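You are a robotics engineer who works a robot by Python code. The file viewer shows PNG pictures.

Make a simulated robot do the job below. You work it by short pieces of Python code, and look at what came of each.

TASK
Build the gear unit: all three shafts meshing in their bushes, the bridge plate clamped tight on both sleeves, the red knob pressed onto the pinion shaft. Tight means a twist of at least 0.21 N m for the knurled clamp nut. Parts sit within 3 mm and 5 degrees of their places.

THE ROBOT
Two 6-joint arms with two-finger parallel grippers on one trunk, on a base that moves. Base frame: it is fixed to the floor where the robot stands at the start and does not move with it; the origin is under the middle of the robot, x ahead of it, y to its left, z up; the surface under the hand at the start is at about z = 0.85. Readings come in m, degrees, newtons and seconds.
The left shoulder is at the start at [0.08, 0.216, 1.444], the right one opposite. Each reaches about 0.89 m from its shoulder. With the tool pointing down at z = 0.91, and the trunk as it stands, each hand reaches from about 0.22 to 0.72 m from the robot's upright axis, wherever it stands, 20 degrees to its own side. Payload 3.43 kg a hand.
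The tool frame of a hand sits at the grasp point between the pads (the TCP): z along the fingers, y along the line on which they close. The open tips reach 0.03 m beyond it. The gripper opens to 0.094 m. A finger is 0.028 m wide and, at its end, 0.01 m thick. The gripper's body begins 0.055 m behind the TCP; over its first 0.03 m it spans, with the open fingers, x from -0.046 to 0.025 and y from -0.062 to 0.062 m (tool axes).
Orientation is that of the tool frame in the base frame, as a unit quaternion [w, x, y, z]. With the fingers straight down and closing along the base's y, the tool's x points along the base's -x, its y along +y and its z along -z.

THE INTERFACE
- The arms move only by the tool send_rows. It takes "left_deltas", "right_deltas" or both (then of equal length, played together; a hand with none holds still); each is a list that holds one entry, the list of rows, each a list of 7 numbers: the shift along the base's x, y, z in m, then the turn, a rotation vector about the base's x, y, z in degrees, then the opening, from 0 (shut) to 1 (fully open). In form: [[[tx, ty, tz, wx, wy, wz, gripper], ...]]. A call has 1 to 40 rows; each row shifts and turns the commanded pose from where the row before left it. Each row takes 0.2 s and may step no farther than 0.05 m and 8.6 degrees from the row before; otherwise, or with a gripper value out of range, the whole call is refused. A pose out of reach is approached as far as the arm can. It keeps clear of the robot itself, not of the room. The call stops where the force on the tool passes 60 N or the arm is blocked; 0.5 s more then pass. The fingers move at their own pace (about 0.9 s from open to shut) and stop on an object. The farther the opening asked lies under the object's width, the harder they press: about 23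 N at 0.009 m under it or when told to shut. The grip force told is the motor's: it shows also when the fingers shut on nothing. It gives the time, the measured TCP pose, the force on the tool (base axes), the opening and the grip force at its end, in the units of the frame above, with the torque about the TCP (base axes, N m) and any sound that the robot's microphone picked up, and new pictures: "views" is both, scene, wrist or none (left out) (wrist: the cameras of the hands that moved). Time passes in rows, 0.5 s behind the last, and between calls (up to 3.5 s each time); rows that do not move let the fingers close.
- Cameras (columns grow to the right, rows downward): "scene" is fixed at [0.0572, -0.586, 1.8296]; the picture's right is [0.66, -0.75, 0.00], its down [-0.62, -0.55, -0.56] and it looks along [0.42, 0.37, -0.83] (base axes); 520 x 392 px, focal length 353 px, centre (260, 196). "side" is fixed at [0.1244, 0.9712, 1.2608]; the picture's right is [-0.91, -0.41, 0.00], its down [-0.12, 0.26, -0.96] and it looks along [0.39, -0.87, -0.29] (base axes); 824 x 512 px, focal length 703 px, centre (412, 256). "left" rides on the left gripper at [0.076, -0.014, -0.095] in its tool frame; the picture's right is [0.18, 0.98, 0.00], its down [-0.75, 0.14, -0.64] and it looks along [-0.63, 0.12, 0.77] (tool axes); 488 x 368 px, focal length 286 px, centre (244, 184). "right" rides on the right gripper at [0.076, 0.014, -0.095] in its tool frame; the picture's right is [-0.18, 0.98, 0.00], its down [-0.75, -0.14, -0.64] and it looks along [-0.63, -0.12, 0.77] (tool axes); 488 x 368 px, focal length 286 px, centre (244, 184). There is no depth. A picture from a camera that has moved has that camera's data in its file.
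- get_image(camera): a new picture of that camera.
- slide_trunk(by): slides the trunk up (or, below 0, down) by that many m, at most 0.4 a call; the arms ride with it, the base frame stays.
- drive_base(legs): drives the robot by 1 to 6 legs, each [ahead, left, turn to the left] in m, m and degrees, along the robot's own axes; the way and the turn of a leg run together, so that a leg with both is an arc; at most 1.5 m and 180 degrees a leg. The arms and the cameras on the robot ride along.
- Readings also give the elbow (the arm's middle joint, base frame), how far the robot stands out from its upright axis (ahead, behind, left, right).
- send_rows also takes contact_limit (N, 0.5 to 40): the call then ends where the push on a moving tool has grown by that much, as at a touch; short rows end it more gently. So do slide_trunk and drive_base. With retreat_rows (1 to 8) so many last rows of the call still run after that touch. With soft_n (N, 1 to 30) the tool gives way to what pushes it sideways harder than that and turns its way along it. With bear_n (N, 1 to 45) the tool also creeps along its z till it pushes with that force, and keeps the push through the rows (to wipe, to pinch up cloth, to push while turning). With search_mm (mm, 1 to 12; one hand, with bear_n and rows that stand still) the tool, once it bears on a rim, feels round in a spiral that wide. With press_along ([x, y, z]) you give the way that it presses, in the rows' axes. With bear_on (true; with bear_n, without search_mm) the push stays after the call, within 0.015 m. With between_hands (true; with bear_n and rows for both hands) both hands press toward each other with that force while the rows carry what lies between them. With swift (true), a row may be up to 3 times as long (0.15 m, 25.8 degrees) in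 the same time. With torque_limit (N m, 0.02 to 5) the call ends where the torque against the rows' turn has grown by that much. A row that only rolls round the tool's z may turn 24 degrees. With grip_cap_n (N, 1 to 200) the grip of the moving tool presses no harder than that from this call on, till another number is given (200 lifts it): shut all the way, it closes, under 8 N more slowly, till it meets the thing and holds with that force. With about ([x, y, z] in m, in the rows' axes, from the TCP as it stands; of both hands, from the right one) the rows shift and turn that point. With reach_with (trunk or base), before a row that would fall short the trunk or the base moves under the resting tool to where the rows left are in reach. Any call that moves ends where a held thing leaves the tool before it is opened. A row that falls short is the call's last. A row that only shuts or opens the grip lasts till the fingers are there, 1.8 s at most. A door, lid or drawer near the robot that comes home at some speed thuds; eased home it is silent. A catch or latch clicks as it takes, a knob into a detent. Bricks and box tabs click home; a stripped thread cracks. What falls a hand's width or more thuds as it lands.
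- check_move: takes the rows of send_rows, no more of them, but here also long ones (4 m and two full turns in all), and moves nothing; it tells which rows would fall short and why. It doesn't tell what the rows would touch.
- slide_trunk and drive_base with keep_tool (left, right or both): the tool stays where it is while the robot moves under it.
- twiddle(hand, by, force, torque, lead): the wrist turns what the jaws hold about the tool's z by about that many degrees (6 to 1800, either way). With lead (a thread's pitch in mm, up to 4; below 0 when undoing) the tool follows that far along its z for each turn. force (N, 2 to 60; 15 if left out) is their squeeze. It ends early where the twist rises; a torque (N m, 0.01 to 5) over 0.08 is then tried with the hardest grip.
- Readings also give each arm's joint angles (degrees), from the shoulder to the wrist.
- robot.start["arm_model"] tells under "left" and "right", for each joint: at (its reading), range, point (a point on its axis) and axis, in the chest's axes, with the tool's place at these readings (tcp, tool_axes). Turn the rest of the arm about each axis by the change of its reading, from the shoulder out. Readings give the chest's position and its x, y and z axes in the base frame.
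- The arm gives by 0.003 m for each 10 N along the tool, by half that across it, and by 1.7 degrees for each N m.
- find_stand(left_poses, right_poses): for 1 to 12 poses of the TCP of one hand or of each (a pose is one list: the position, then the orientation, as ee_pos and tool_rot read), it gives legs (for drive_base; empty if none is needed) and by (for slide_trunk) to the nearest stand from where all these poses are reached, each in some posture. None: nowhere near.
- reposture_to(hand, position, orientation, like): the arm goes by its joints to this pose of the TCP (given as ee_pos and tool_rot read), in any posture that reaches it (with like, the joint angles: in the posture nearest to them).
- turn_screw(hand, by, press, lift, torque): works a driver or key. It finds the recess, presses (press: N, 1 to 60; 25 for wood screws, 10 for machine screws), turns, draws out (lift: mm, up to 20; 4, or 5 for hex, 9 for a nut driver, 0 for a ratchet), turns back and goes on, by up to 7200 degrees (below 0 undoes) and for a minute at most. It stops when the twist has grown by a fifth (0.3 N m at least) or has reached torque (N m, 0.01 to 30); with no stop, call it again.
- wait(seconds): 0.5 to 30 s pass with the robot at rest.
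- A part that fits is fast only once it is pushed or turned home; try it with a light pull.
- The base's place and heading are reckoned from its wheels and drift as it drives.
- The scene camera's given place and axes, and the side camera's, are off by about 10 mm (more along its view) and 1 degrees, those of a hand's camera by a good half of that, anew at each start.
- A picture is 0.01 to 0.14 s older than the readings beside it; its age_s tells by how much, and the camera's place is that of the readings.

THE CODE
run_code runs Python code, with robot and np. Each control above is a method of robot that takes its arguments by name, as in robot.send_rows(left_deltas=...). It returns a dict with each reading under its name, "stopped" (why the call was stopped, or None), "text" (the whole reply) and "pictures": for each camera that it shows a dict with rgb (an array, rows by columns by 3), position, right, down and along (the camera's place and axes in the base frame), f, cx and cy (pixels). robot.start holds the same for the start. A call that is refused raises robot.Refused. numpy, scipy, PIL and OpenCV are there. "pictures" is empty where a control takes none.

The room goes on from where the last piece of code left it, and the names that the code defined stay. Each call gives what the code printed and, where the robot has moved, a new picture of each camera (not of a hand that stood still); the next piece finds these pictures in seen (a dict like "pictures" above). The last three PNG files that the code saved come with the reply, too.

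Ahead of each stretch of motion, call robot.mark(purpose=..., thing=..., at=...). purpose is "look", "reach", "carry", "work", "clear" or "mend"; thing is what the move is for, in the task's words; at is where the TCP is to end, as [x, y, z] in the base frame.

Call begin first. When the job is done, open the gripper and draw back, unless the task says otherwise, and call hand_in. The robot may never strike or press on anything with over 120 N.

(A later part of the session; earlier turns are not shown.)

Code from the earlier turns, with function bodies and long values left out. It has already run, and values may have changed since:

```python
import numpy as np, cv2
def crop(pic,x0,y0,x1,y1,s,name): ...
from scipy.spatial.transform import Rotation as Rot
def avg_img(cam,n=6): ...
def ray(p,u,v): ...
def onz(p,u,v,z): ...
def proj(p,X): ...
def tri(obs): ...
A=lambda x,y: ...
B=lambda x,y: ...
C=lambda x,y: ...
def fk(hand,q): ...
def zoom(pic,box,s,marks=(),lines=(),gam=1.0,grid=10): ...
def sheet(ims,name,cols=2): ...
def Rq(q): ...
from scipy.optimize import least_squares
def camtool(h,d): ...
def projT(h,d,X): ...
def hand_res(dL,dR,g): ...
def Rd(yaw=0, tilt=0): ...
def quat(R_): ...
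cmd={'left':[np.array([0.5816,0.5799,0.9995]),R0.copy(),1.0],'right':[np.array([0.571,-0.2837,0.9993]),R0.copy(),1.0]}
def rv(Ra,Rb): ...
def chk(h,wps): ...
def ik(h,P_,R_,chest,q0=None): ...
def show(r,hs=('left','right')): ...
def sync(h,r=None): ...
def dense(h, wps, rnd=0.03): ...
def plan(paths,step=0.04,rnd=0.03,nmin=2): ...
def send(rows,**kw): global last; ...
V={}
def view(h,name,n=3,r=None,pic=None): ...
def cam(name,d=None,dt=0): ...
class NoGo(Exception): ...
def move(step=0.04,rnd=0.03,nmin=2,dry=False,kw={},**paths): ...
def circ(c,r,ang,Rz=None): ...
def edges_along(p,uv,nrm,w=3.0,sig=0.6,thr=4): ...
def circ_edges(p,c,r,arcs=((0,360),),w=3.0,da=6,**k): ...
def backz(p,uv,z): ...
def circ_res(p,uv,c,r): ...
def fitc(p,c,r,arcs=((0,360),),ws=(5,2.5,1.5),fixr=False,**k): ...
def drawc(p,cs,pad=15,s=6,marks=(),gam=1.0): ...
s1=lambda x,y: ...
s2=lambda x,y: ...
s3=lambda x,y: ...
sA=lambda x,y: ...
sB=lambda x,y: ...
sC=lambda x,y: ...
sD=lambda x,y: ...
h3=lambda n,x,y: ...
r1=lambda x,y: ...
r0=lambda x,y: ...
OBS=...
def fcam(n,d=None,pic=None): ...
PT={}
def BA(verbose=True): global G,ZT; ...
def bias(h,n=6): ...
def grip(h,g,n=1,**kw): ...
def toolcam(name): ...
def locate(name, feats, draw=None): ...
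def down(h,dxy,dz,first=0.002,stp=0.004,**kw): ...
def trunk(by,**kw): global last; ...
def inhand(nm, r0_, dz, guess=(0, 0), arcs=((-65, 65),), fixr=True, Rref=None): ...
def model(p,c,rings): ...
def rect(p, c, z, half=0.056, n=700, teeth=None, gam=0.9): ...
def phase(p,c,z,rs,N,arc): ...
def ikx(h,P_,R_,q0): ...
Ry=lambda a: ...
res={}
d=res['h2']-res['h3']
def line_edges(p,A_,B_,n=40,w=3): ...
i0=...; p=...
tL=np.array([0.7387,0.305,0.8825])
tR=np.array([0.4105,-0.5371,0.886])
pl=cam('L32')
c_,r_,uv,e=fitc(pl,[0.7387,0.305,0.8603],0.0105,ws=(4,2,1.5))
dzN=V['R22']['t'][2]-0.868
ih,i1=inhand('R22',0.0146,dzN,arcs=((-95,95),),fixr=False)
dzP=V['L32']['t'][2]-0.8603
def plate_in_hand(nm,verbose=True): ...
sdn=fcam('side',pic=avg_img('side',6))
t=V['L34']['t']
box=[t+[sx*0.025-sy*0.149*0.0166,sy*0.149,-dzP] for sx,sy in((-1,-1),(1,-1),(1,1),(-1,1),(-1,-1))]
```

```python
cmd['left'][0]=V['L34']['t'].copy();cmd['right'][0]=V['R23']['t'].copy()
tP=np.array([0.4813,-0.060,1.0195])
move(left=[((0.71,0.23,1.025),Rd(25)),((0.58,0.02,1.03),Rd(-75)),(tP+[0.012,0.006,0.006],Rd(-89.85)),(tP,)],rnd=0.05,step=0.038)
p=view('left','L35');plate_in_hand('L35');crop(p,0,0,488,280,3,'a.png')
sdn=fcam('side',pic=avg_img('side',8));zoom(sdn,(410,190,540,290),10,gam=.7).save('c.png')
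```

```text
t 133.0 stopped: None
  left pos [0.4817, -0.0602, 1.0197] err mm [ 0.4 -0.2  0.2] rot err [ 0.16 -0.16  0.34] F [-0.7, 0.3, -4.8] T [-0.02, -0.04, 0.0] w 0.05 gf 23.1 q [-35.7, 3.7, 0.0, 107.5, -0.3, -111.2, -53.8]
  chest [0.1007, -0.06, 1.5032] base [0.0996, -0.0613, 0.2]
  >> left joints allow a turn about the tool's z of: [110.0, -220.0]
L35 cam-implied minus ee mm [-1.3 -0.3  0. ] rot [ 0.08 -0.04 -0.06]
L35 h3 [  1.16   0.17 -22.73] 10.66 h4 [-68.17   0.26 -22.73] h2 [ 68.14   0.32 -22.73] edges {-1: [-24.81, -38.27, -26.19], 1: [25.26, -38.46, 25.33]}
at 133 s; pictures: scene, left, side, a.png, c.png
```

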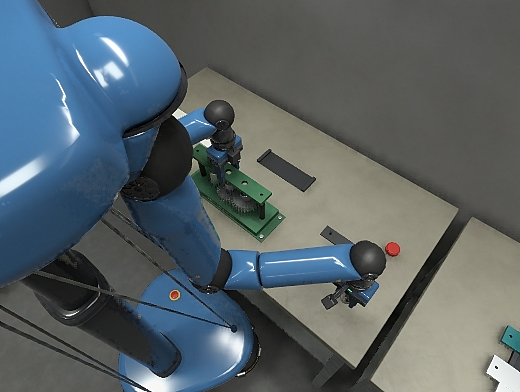

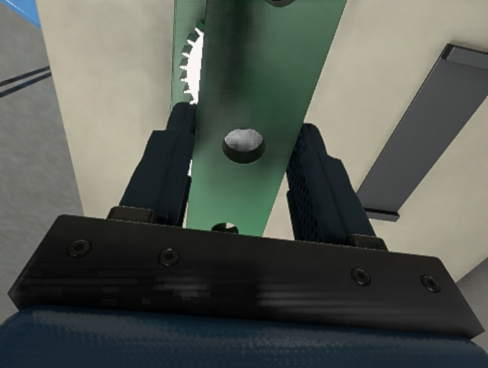

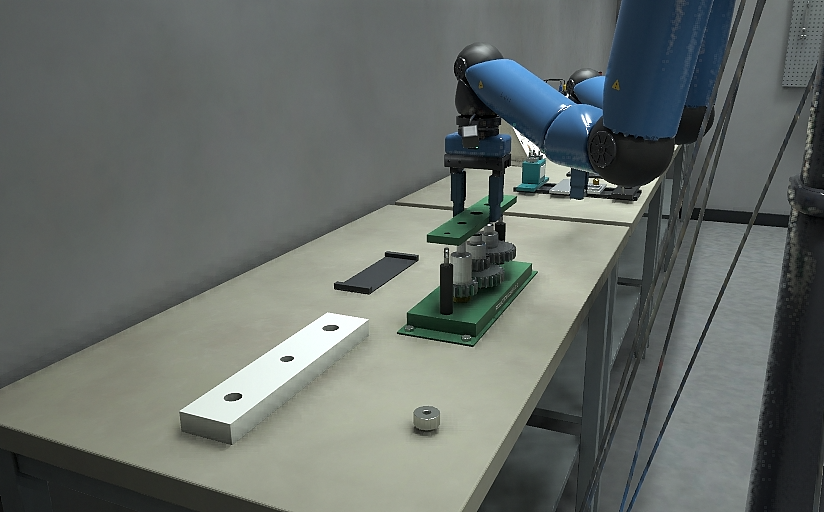

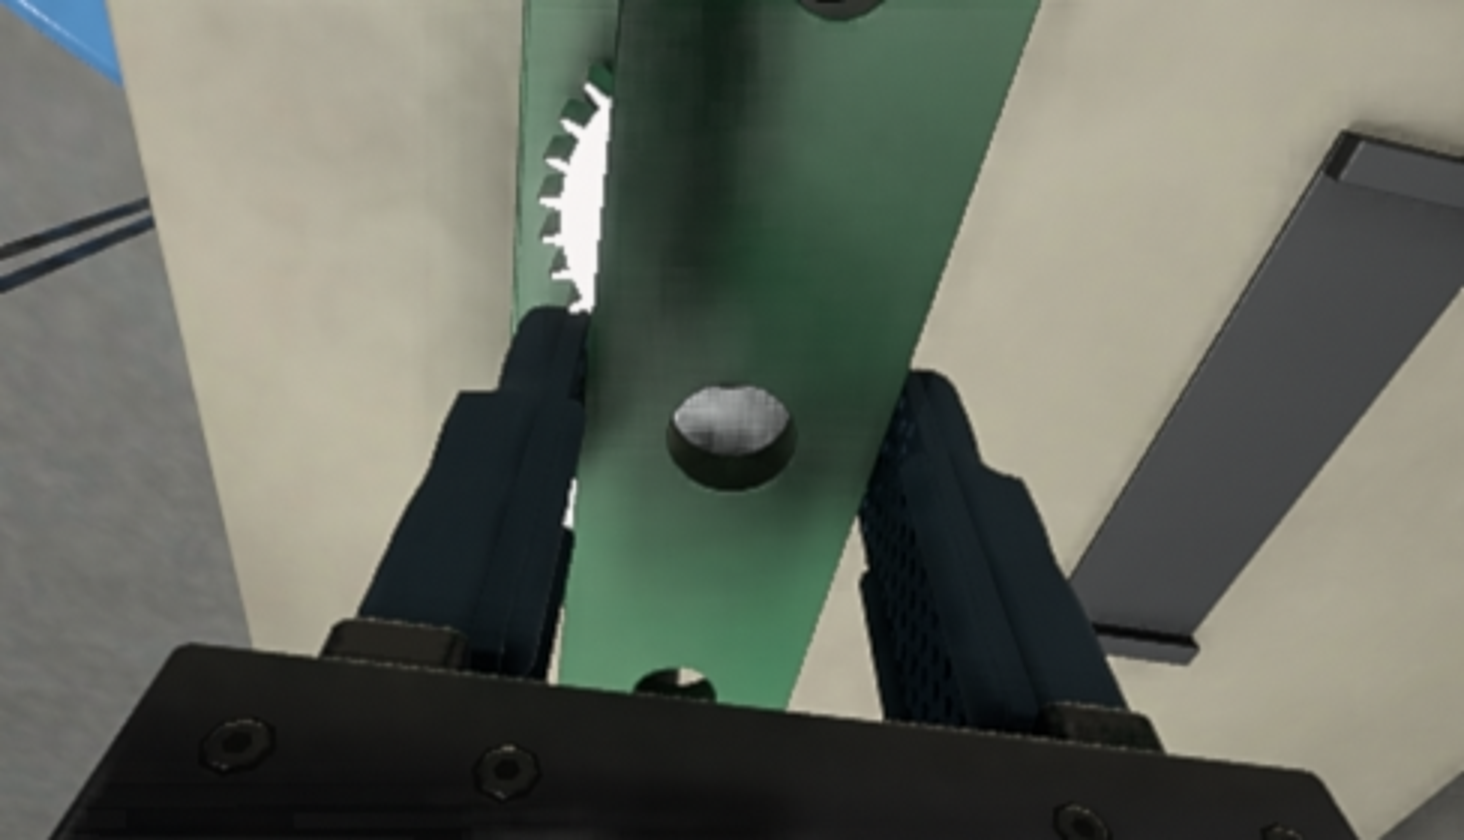

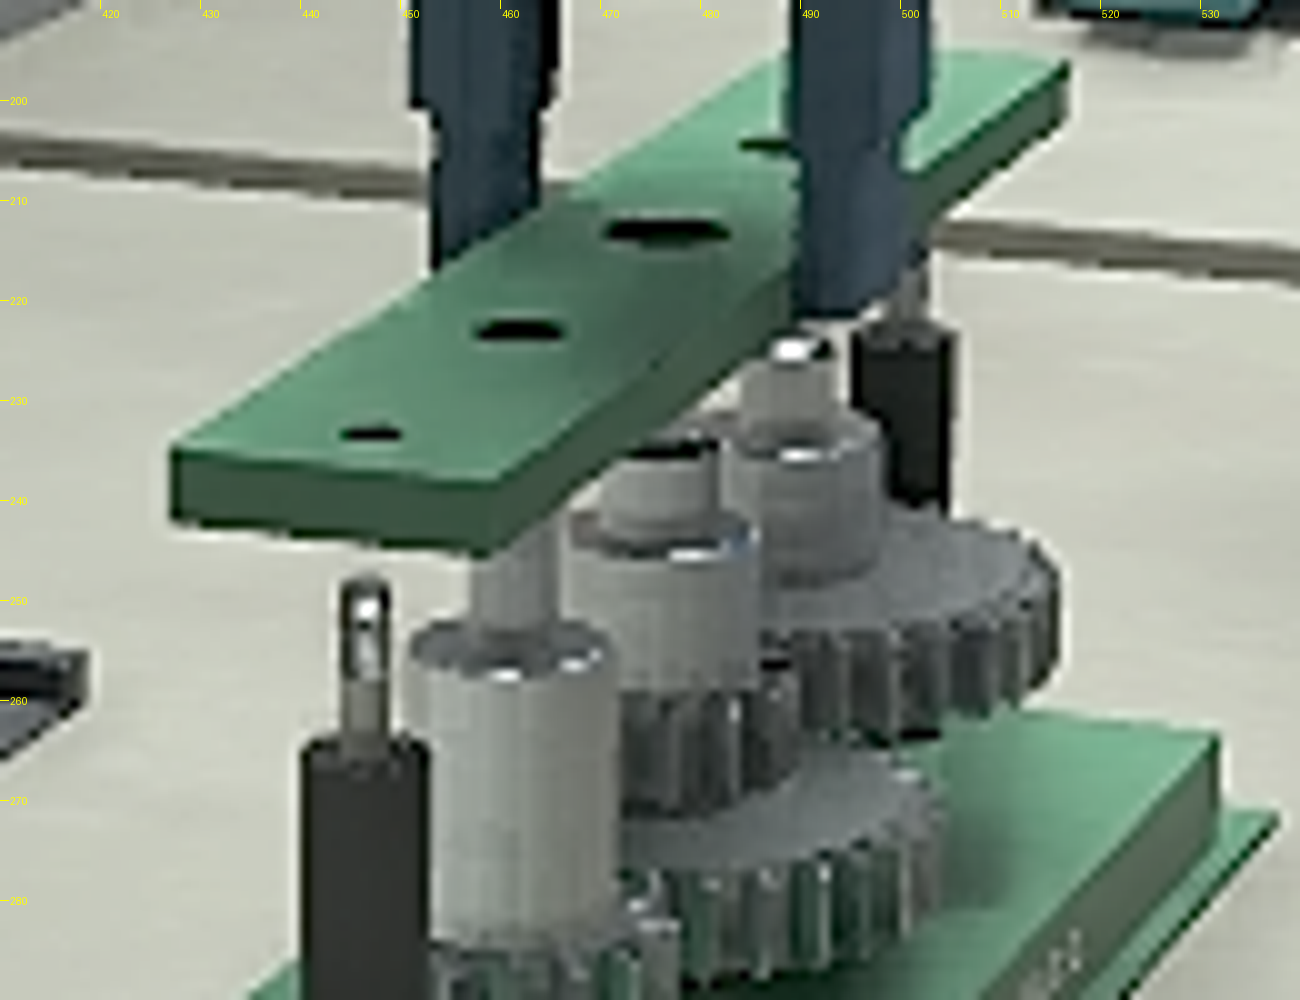

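```python
p=cam('L35');t=V['L35']['t'];Rt=V['L35']['R']
print('tool yaw',np.degrees(np.arctan2(-Rt[1,0],-Rt[0,0])),'t',t)
# hand camera: tray corners and gear
for k,px in(('trayA',(1108,655)),('trayB',(1190,665))):
    print(k,(onz(p,px[0]/3,px[1]/3,PT[k][2])-PT[k])*1e3)
e35=locate('L35',[(np.array([*PT['b2'][:2],0.9055]),0.04125,tuple((a+4,a+9) for a in range(144,216,12)))])
p=cam('L35');ims=[rect(p,PT['b2'],0.9055,teeth=[(30,0.45,0.04125,0.048)])]
A_=np.array([PT['baseFL'][0]-0.110,0.0,0.8745]);B_=A_+[0,-0.10,0]
X=backz(p,line_edges(p,A_,B_,w=3),0.8745);print('base near edge',X[:,0].mean(),np.polyfit(X[:,1],X[:,0],1),'expected',A_[0],PT['baseFL'],PT['baseFR'])
# side camera
zt_=t[2]-dzP
for k,px,ref in(('h5',(447.1,233.3),PT['stud1top']),('h4',(462.0,223.0),PT['b1']),('h3',(476.7,213.0),PT['b2'])):
    print(k,'seen',px,'wanted',proj(sdn,[ref[0],ref[1],zt_]))
for k,px,ref in(('cNLfar',(427,234.6),[0.4816+.025,-0.0611+.1495]),('cNLnear',(459.3,238.1),[0.4816-.025,-0.0611+.1495]),('cRnear',(517,196.3),[0.4816-.025,-0.0611-.1495])):
    print(k,'seen',px,'wanted',proj(sdn,[ref[0],ref[1],zt_]))
print('stud1 seen 446.5',proj(sdn,PT['stud1top']),'stud2 seen 501',proj(sdn,PT['stud2top']))
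print('plate ends',PT['plNL'],PT['plFL'],PT['plNR'],PT['plFR'],PT['h3'])
ims[0].save('a.png')
```

```text
tool yaw -89.57025122817618 t [ 0.481  -0.0603  1.0197]
trayA [29.9655 -0.677   0.    ]
trayB [0.1598 0.1608 0.    ]
located L35 shift [-0.13 -0.51  0.01] rms 0.09 [6] tool at [ 0.4809 -0.0609  1.0197] minus cmd [-0.38 -0.86  0.22]
base near edge 0.4246986669526568 [0.0014 0.4248] expected 0.4265445136822634 [0.5365 0.0939 0.8743] [ 0.536  -0.2159  0.8746]
h5 seen (447.1, 233.3) wanted [446.5975 233.6615]
h4 seen (462.0, 223.0) wanted [461.9141 223.448 ]
h3 seen (476.7, 213.0) wanted [476.8875 213.4596]
cNLfar seen (427, 234.6) wanted [426.0291 234.8905]
cNLnear seen (459.3, 238.1) wanted [458.7508 238.4624]
cRnear seen (517, 196.3) wanted [517.8508 196.1386]
stud1 seen 446.5 [446.5242 248.3455] stud2 seen 501 [501.0299 208.8713]
plate ends [0.7105 0.4535 0.8604] [0.7597 0.4544 0.8606] [0.7166 0.1547 0.8589] [0.7663 0.1559 0.8593] [0.7377 0.3045 0.8617]
at 133 s; pictures: a.png
```

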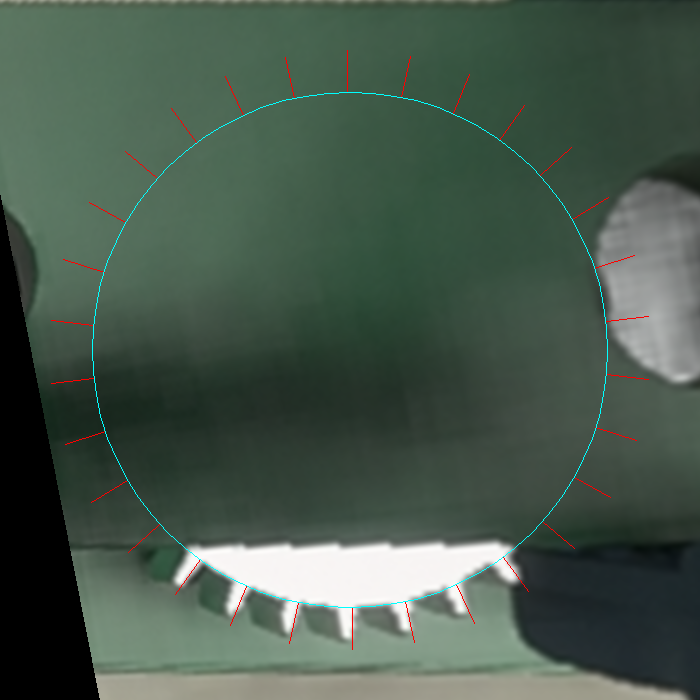

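```python
cmd['left'][0]=e35.copy()
rows=[[0.0002,0.0006,-0.001,0,0,-0.45,0.0],[0,0,-0.002,0,0,0,0.0]]+[[0,0,-0.003,0,0,0,0.0]]*13
r=send({'left':rows},contact_limit=3)
cmd['left'][1]=Rd(-90.3)
p=view('left','L36');plate_in_hand('L36');crop(p,0,0,488,280,3,'a.png')
sdn=fcam('side',pic=avg_img('side',8));zoom(sdn,(410,190,540,290),10,gam=.7).save('c.png')
```

```text
t 134.8 stopped: stopped in row 7 (left hand): the force on the tool changed by as much as was asked; the commanded pose now lies on the row's line, as far along as the tool got
  left pos [0.4827, -0.0607, 1.0102] err mm [ 1.6 -0.4 32.5] rot err [ 0.32 -0.    0.3 ] F [-1.2, 0.3, -3.4] T [0.0, 0.02, 0.02] w 0.05 gf 22.8 q [-35.6, 3.6, 0.0, 106.1, -0.3, -109.8, -54.4]
  chest [0.101, -0.06, 1.5032] base [0.0996, -0.0613, 0.2]
  >> left joints allow a turn about the tool's z of: [110.0, -220.0] | stopped in row 7 (left hand): the force on the tool changed by as much as was asked; the commanded pose now lies on the row's line, as far along as the tool got
L36 cam-implied minus ee mm [-1.1  1.   1.3] rot [-0.12 -0.13 -0.07]
L36 h3 [  1.12   0.19 -22.73] 10.66 h4 [-68.17   0.23 -22.73] h2 [ 67.98   0.35 -22.73] edges {-1: [-24.84, -38.52, -26.16], 1: [25.27, -38.46, 25.3]}
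at 135 s; pictures: scene, left, side, a.png, c.png
```

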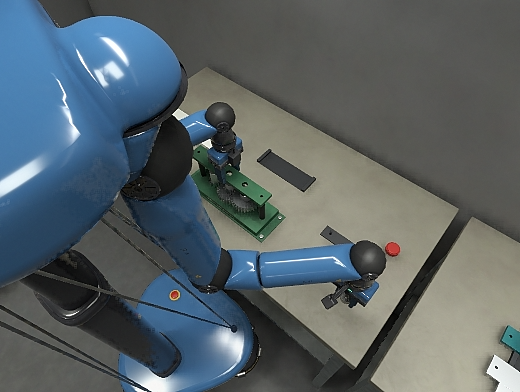

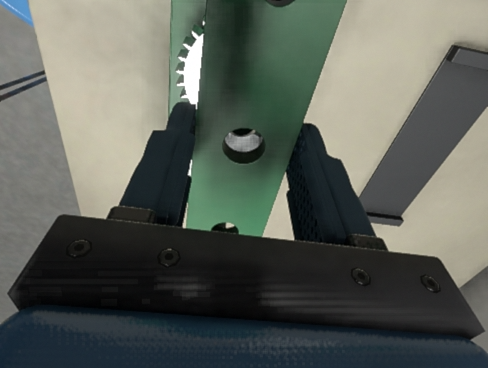

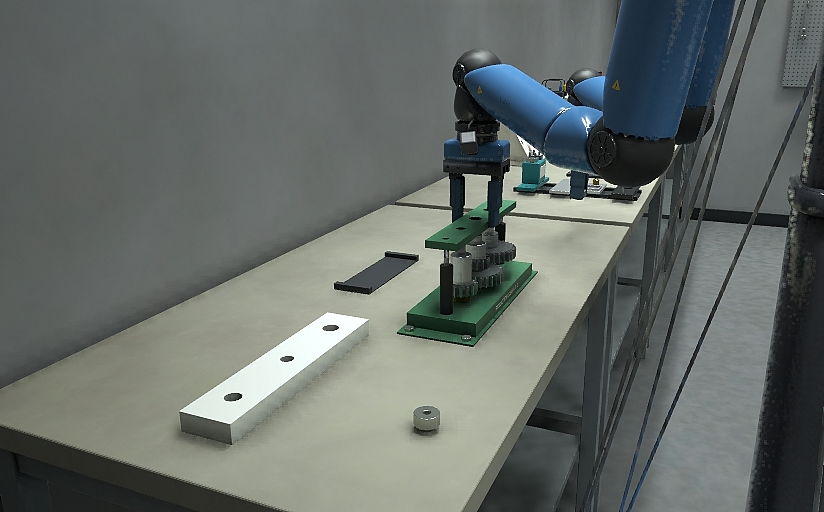

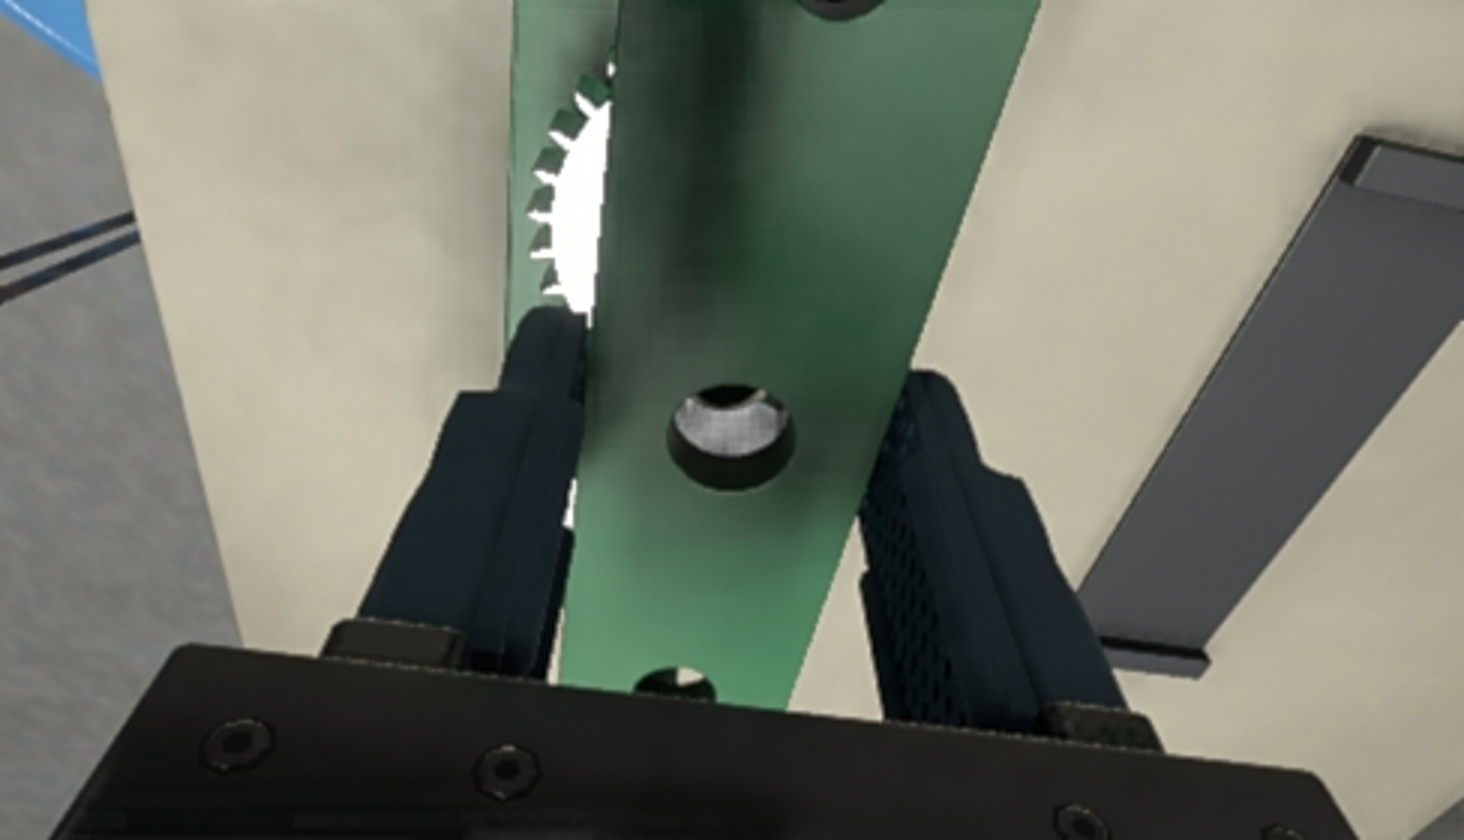

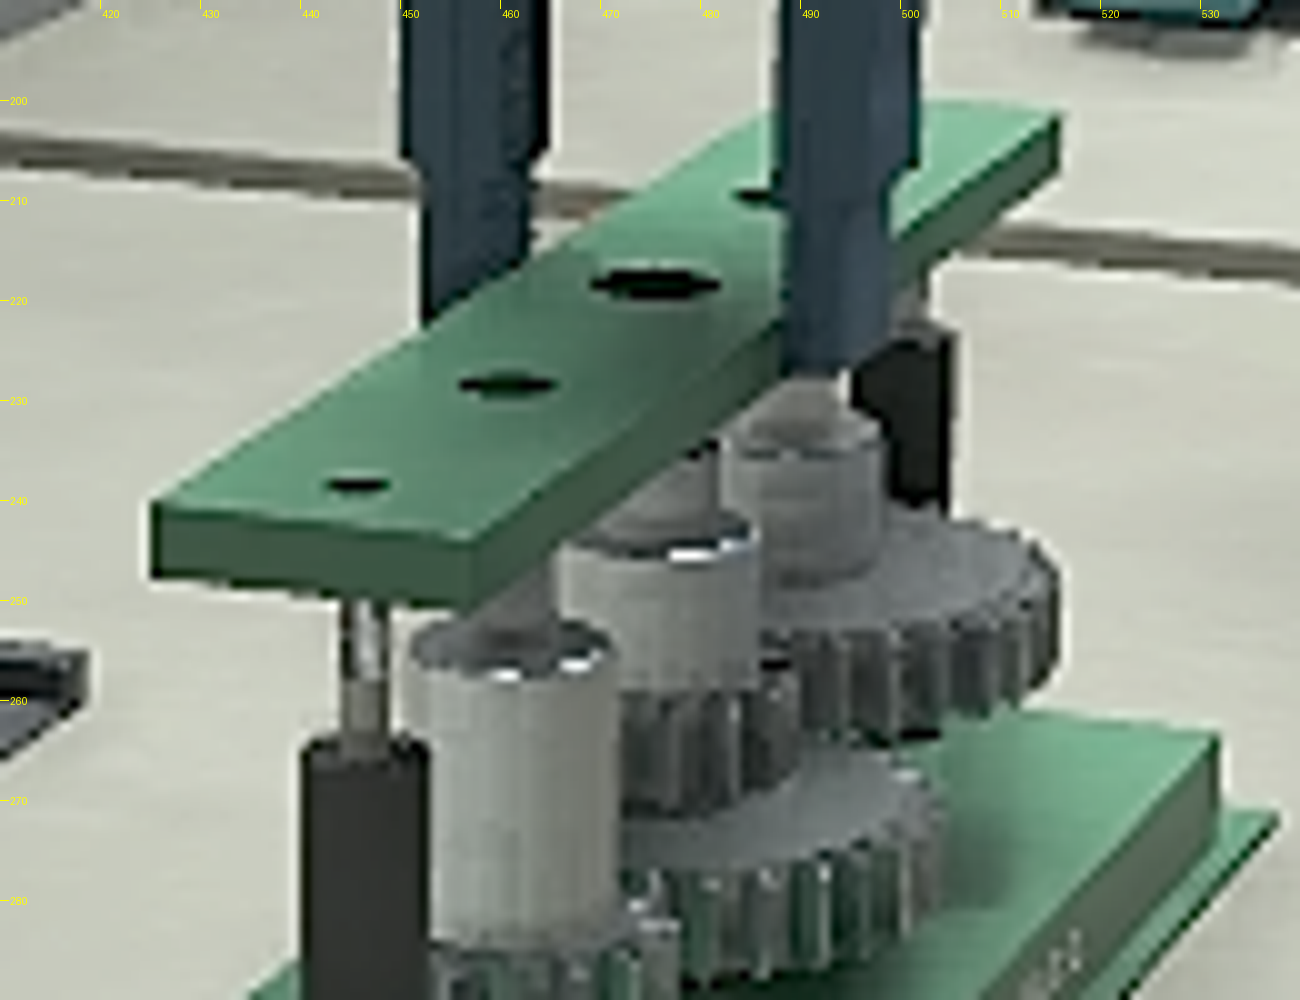

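```python
p=cam('L36');t=V['L36']['t'];Rt=V['L36']['R']
print('tool yaw',np.degrees(np.arctan2(-Rt[1,0],-Rt[0,0])),'t',t)
e36=locate('L36',[(np.array([*PT['b2'][:2],0.9055]),0.04125,tuple((a+3.5,a+9.6) for a in range(132,216,12)))])
p=cam('L36');rect(p,PT['b2'],0.9055,teeth=[(30,0.45,0.04125,0.048)]).save('a.png')
print('trayB',(onz(p,1202/3,678/3,PT['trayB'][2])-PT['trayB'])*1e3)
zt_=t[2]-dzP
def dark_centroid(pic,u,v,hw,hh):
    g=np.asarray(pic['rgb'],float)[...,1];x0,x1,y0,y1=int(u-hw),int(u+hw)+1,int(v-hh),int(v+hh)+1
    a=g[y0:y1,x0:x1];w=np.clip(np.median(np.r_[a[0],a[-1]])*0.85-a,0,None);Y,X=np.mgrid[y0:y1,x0:x1]
    return np.array([(w*(X+.5)).sum(),(w*(Y+.5)).sum()])/w.sum()
for k,px,ref,hw in(('h5',(445.7,238.4),PT['stud1top'],5),('h4',(460.7,228.3),PT['b1'],7),('h3',(475.5,218.4),PT['b2'],8)):
    s_=dark_centroid(sdn,*px,hw,2.5);w_=proj(sdn,[ref[0],ref[1],zt_]);print(k,s_,w_,'mm to +x',(w_-s_)[0]*((ref-sdn['position'])@sdn['along'])/703.4*1e3/0.93)
for k,px,ref in(('cNLfar',(425,240),[0.4816+.025,-0.0611+.1495]),('cNLnear',(457.3,244),[0.4816-.025,-0.0611+.1495]),('cRnear',(516,201.5),[0.4816-.025,-0.0611-.1495])):
    print(k,'seen',px,'wanted',proj(sdn,[ref[0],ref[1],zt_]))
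q=cam('L36');c_,r_,uv,e=fitc(q,[*PT['b2'][:2],0.9635],0.0097,arcs=((-125,-55),),fixr=True,da=4,ws=(3,1.5));print('comp top through hole',(c_-PT['b2'])*1e3,e)
drawc(q,[(c_,r_),([*PT['b2'][:2],0.948],0.0163)],s=10,marks=uv,gam=.6).save('b.png')
```

```text
tool yaw -90.07242364283593 t [ 0.4822 -0.0602  1.0108]
located L36 shift [-0.02 -0.31  0.02] rms 0.06 [14] tool at [ 0.4821 -0.0605  1.0109] minus cmd [-0.57  0.2   0.65]
trayB [ 0.2422 -0.2284  0.    ]
h5 [445.7509 238.6316] [446.5679 239.5918] mm to +x 1.2747450743831603
h4 [461.0679 228.6203] [461.8486 229.0987] mm to +x 1.3189883080172597
h3 [475.5896 218.5276] [476.7907 218.8341] mm to +x 2.1394583214301486
cNLfar seen (425, 240) wanted [426.0527 240.8485]
cNLnear seen (457.3, 244) wanted [458.6883 244.5291]
cRnear seen (516, 201.5) wanted [517.6775 201.0326]
comp top through hole [-0.1941  0.554  89.0824] 0.15108384488319324
at 135 s; pictures: a.png, b.png
```

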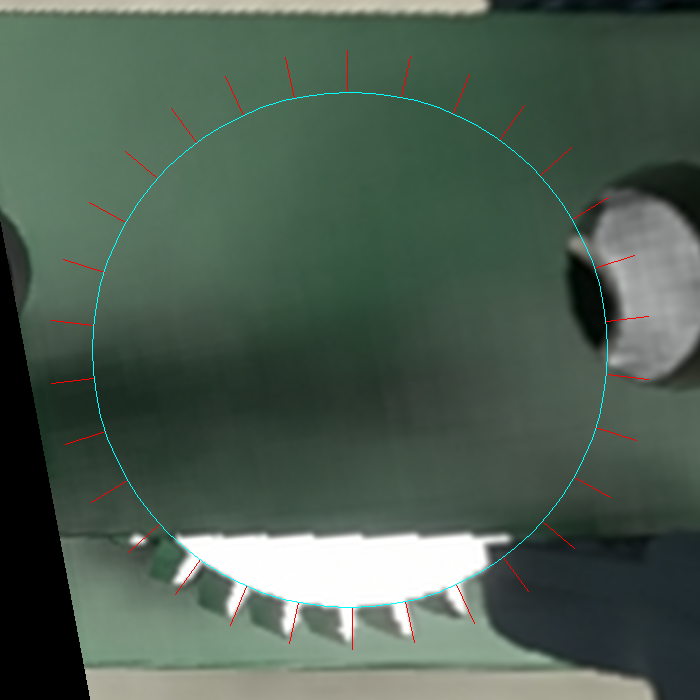

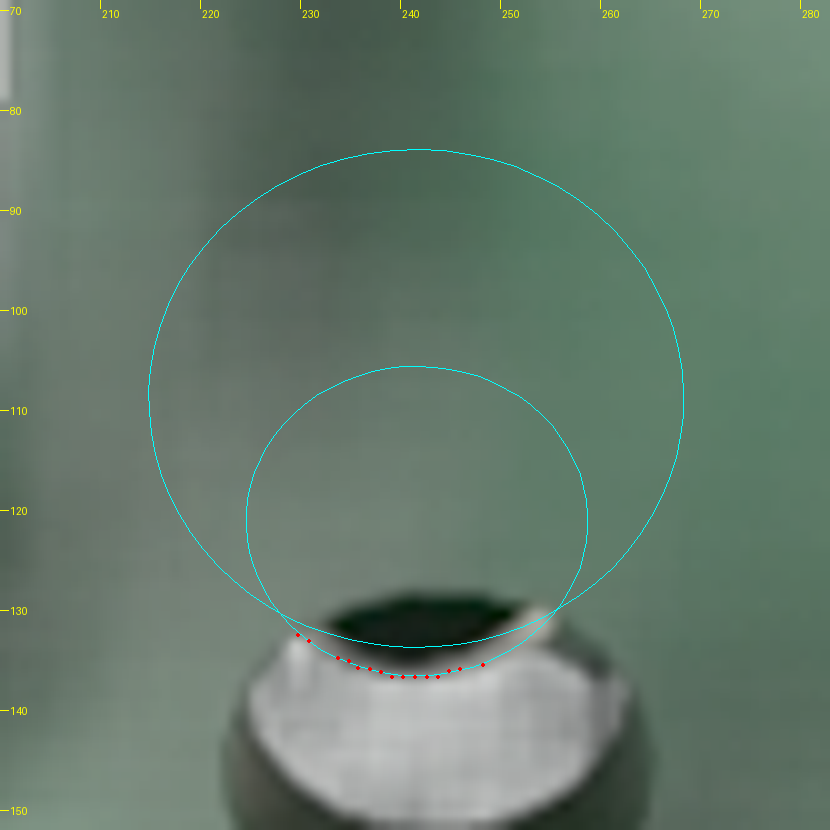

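```python
cmd['left'][0]=e36.copy();cmd['left'][1]=Rd(-90.05)
rows=[[-0.0014,0.0002,0,0,0,-0.1,0.0],[0,0,-0.001,0,0,0,0.0]]+[[0,0,-0.0025,0,0,0,0.0]]*13
r=send({'left':rows},contact_limit=5)
p=view('left','L37');plate_in_hand('L37');crop(p,0,0,488,280,3,'a.png')
sdn=fcam('side',pic=avg_img('side',8));zoom(sdn,(410,200,540,300),10,gam=.7).save('c.png')
```

```text
t 136.9 stopped: stopped in row 8 (left hand): the force on the tool changed by as much as was asked; the commanded pose now lies on the row's line, as far along as the tool got
  left pos [0.4815, -0.0595, 0.9995] err mm [ 0.8  0.8 22.1] rot err [-0.49 -0.32 -0.17] F [1.6, -2.1, -3.9] T [-0.08, -0.02, -0.05] w 0.05 gf 23.3 q [-35.4, 2.6, 0.0, 105.3, 0.2, -107.3, -54.8]
  chest [0.101, -0.0597, 1.5027] base [0.0996, -0.0613, 0.2]
  >> left joints allow a turn about the tool's z of: [110.0, -220.0] | stopped in row 8 (left hand): the force on the tool changed by as much as was asked; the commanded pose now lies on the row's line, as far along as the tool got
L37 cam-implied minus ee mm [-2.2 -0.3  1.4] rot [ 0.    0.04 -0.13]
L37 h3 [  0.8    0.12 -22.73] 10.88 h4 [-68.61   0.37 -22.73] h2 [ 71.44   0.98 -22.73] edges {-1: [-24.76, -38.52, -26.12], 1: [24.5, -38.57, 26.38]}
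at 137 s; pictures: scene, left, side, a.png, c.png
```

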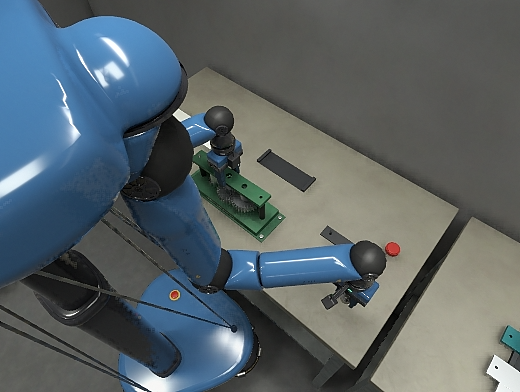

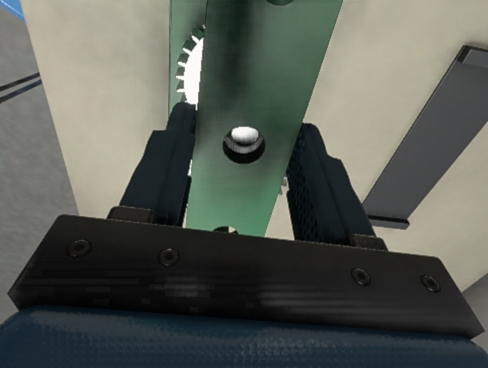

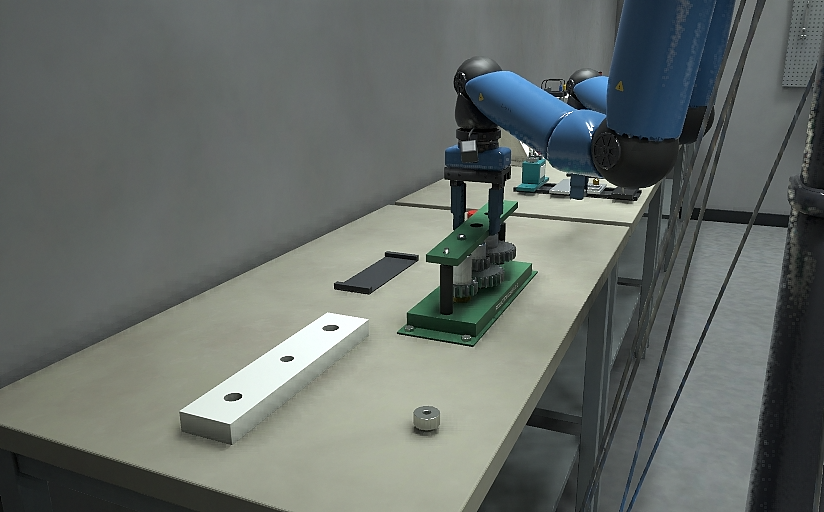

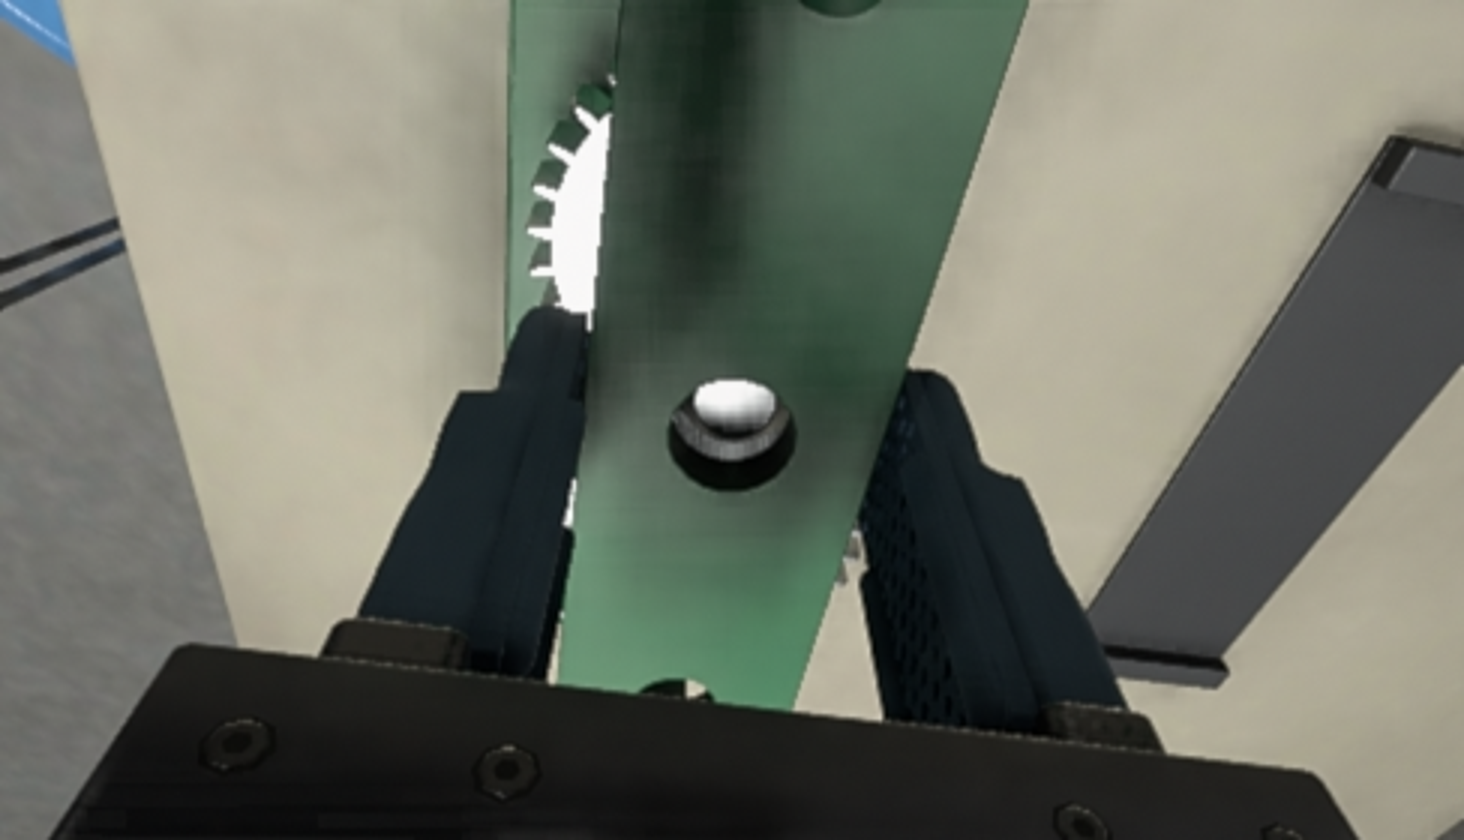

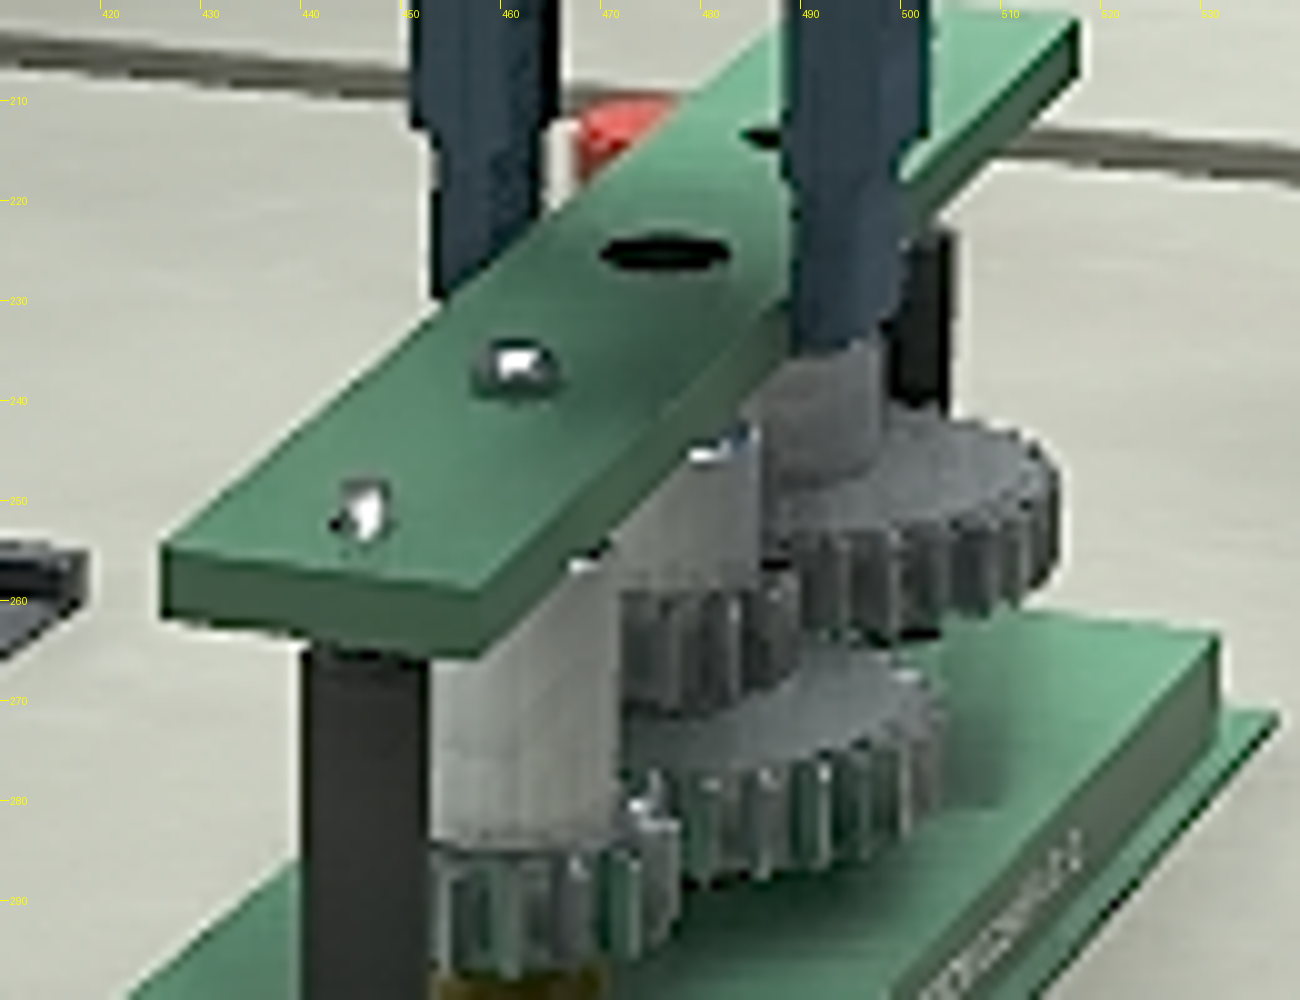

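```python
scn=fcam('scene',pic=avg_img('scene',8));sdn=fcam('side',pic=avg_img('side',8))
HY={'h5':0.132,'h4':0.069,'h3':0.0,'h2':-0.066,'h1':-0.132};HL=0.150
def plate_pts(x,loc): return x[:3]+np.asarray(loc,float)@Rot.from_rotvec(x[3:]).as_matrix().T
def plate_fit(pics,x0,segs,ws=(2,1.5,1.2)):
    x=np.array(x0,float)
    for w in ws:
        E=[]
        for p,A_,B_ in segs:
            a,b=plate_pts(x,[A_,B_]);E.append(line_edges(p,a,b,n=14,w=w))
        def f(x):
            r=[]
            for (p,A_,B_),uv in zip(segs,E):
                a,b=proj(p,plate_pts(x,[A_,B_]));t=(b-a)/np.linalg.norm(b-a);r+=list((uv-a)@[t[1],-t[0]])
            return np.r_[r,(x[1]-x0[1])/0.001*0.5,x[4]/0.01*0.5]
        s=least_squares(f,x,loss='soft_l1',f_scale=.3,x_scale=1e-3);x=s.x
    return x,np.median(np.abs(s.fun))
W=0.025
def segs_side(p): return [(p,(W,0.14,0),(W,0.06,0)),(p,(W,0.0,0),(W,-0.05,0)),(p,(0.022,HL,0),(-0.022,HL,0)),(p,(0.022,HL,-.01),(-0.022,HL,-.01)),(p,(-W,0.14,0),(-W,0.04,0)),(p,(-W,0.14,-.01),(-W,0.04,-.01)),
 (p,(-W,-0.08,0),(-W,-0.14,0)),(p,(-W,-0.10,-.01),(-W,-0.14,-.01)),(p,(-0.004,-HL,0),(-0.022,-HL,0)),(p,(W,HL,-.002),(W,HL,-.008)),(p,(-W,-HL,-.002),(-W,-HL,-.008))]
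x,e=plate_fit(None,[0.4815,-0.061,0.977,-0.07,0,0],segs_side(sdn));print(x[:3],np.degrees(x[3:]),e)
for k,ref in(('h5',PT['stud1top']),('h1',PT['stud2top'])): print(k,'bottom opening',plate_pts(x,[(0,HY[k],-.01)])[0],'stud',ref)
def plate_lines(p,x): return [proj(p,plate_pts(x,[(W,HL,z),(-W,HL,z),(-W,-HL,z),(W,-HL,z),(W,HL,z)])) for z in(0,-.01)]
zoom(sdn,(410,190,540,290),10,gam=.7,lines=plate_lines(sdn,x)).save('c.png')
sheet([zoom(scn,(235,170,285,225),14,gam=.7),zoom(sdn,(485,195,525,235),19,gam=.6)],'a.png')
```

```text
[ 0.4814 -0.0609  0.977 ] [-3.8866 -0.1744 -0.2385] 0.1606518605109811
h5 bottom opening [0.482  0.0701 0.9581] stud [0.4817 0.0711 0.9749]
h1 bottom opening [ 0.4809 -0.1932  0.976 ] stud [ 0.4817 -0.1933  0.9754]
at 137 s; pictures: c.png, a.png
```

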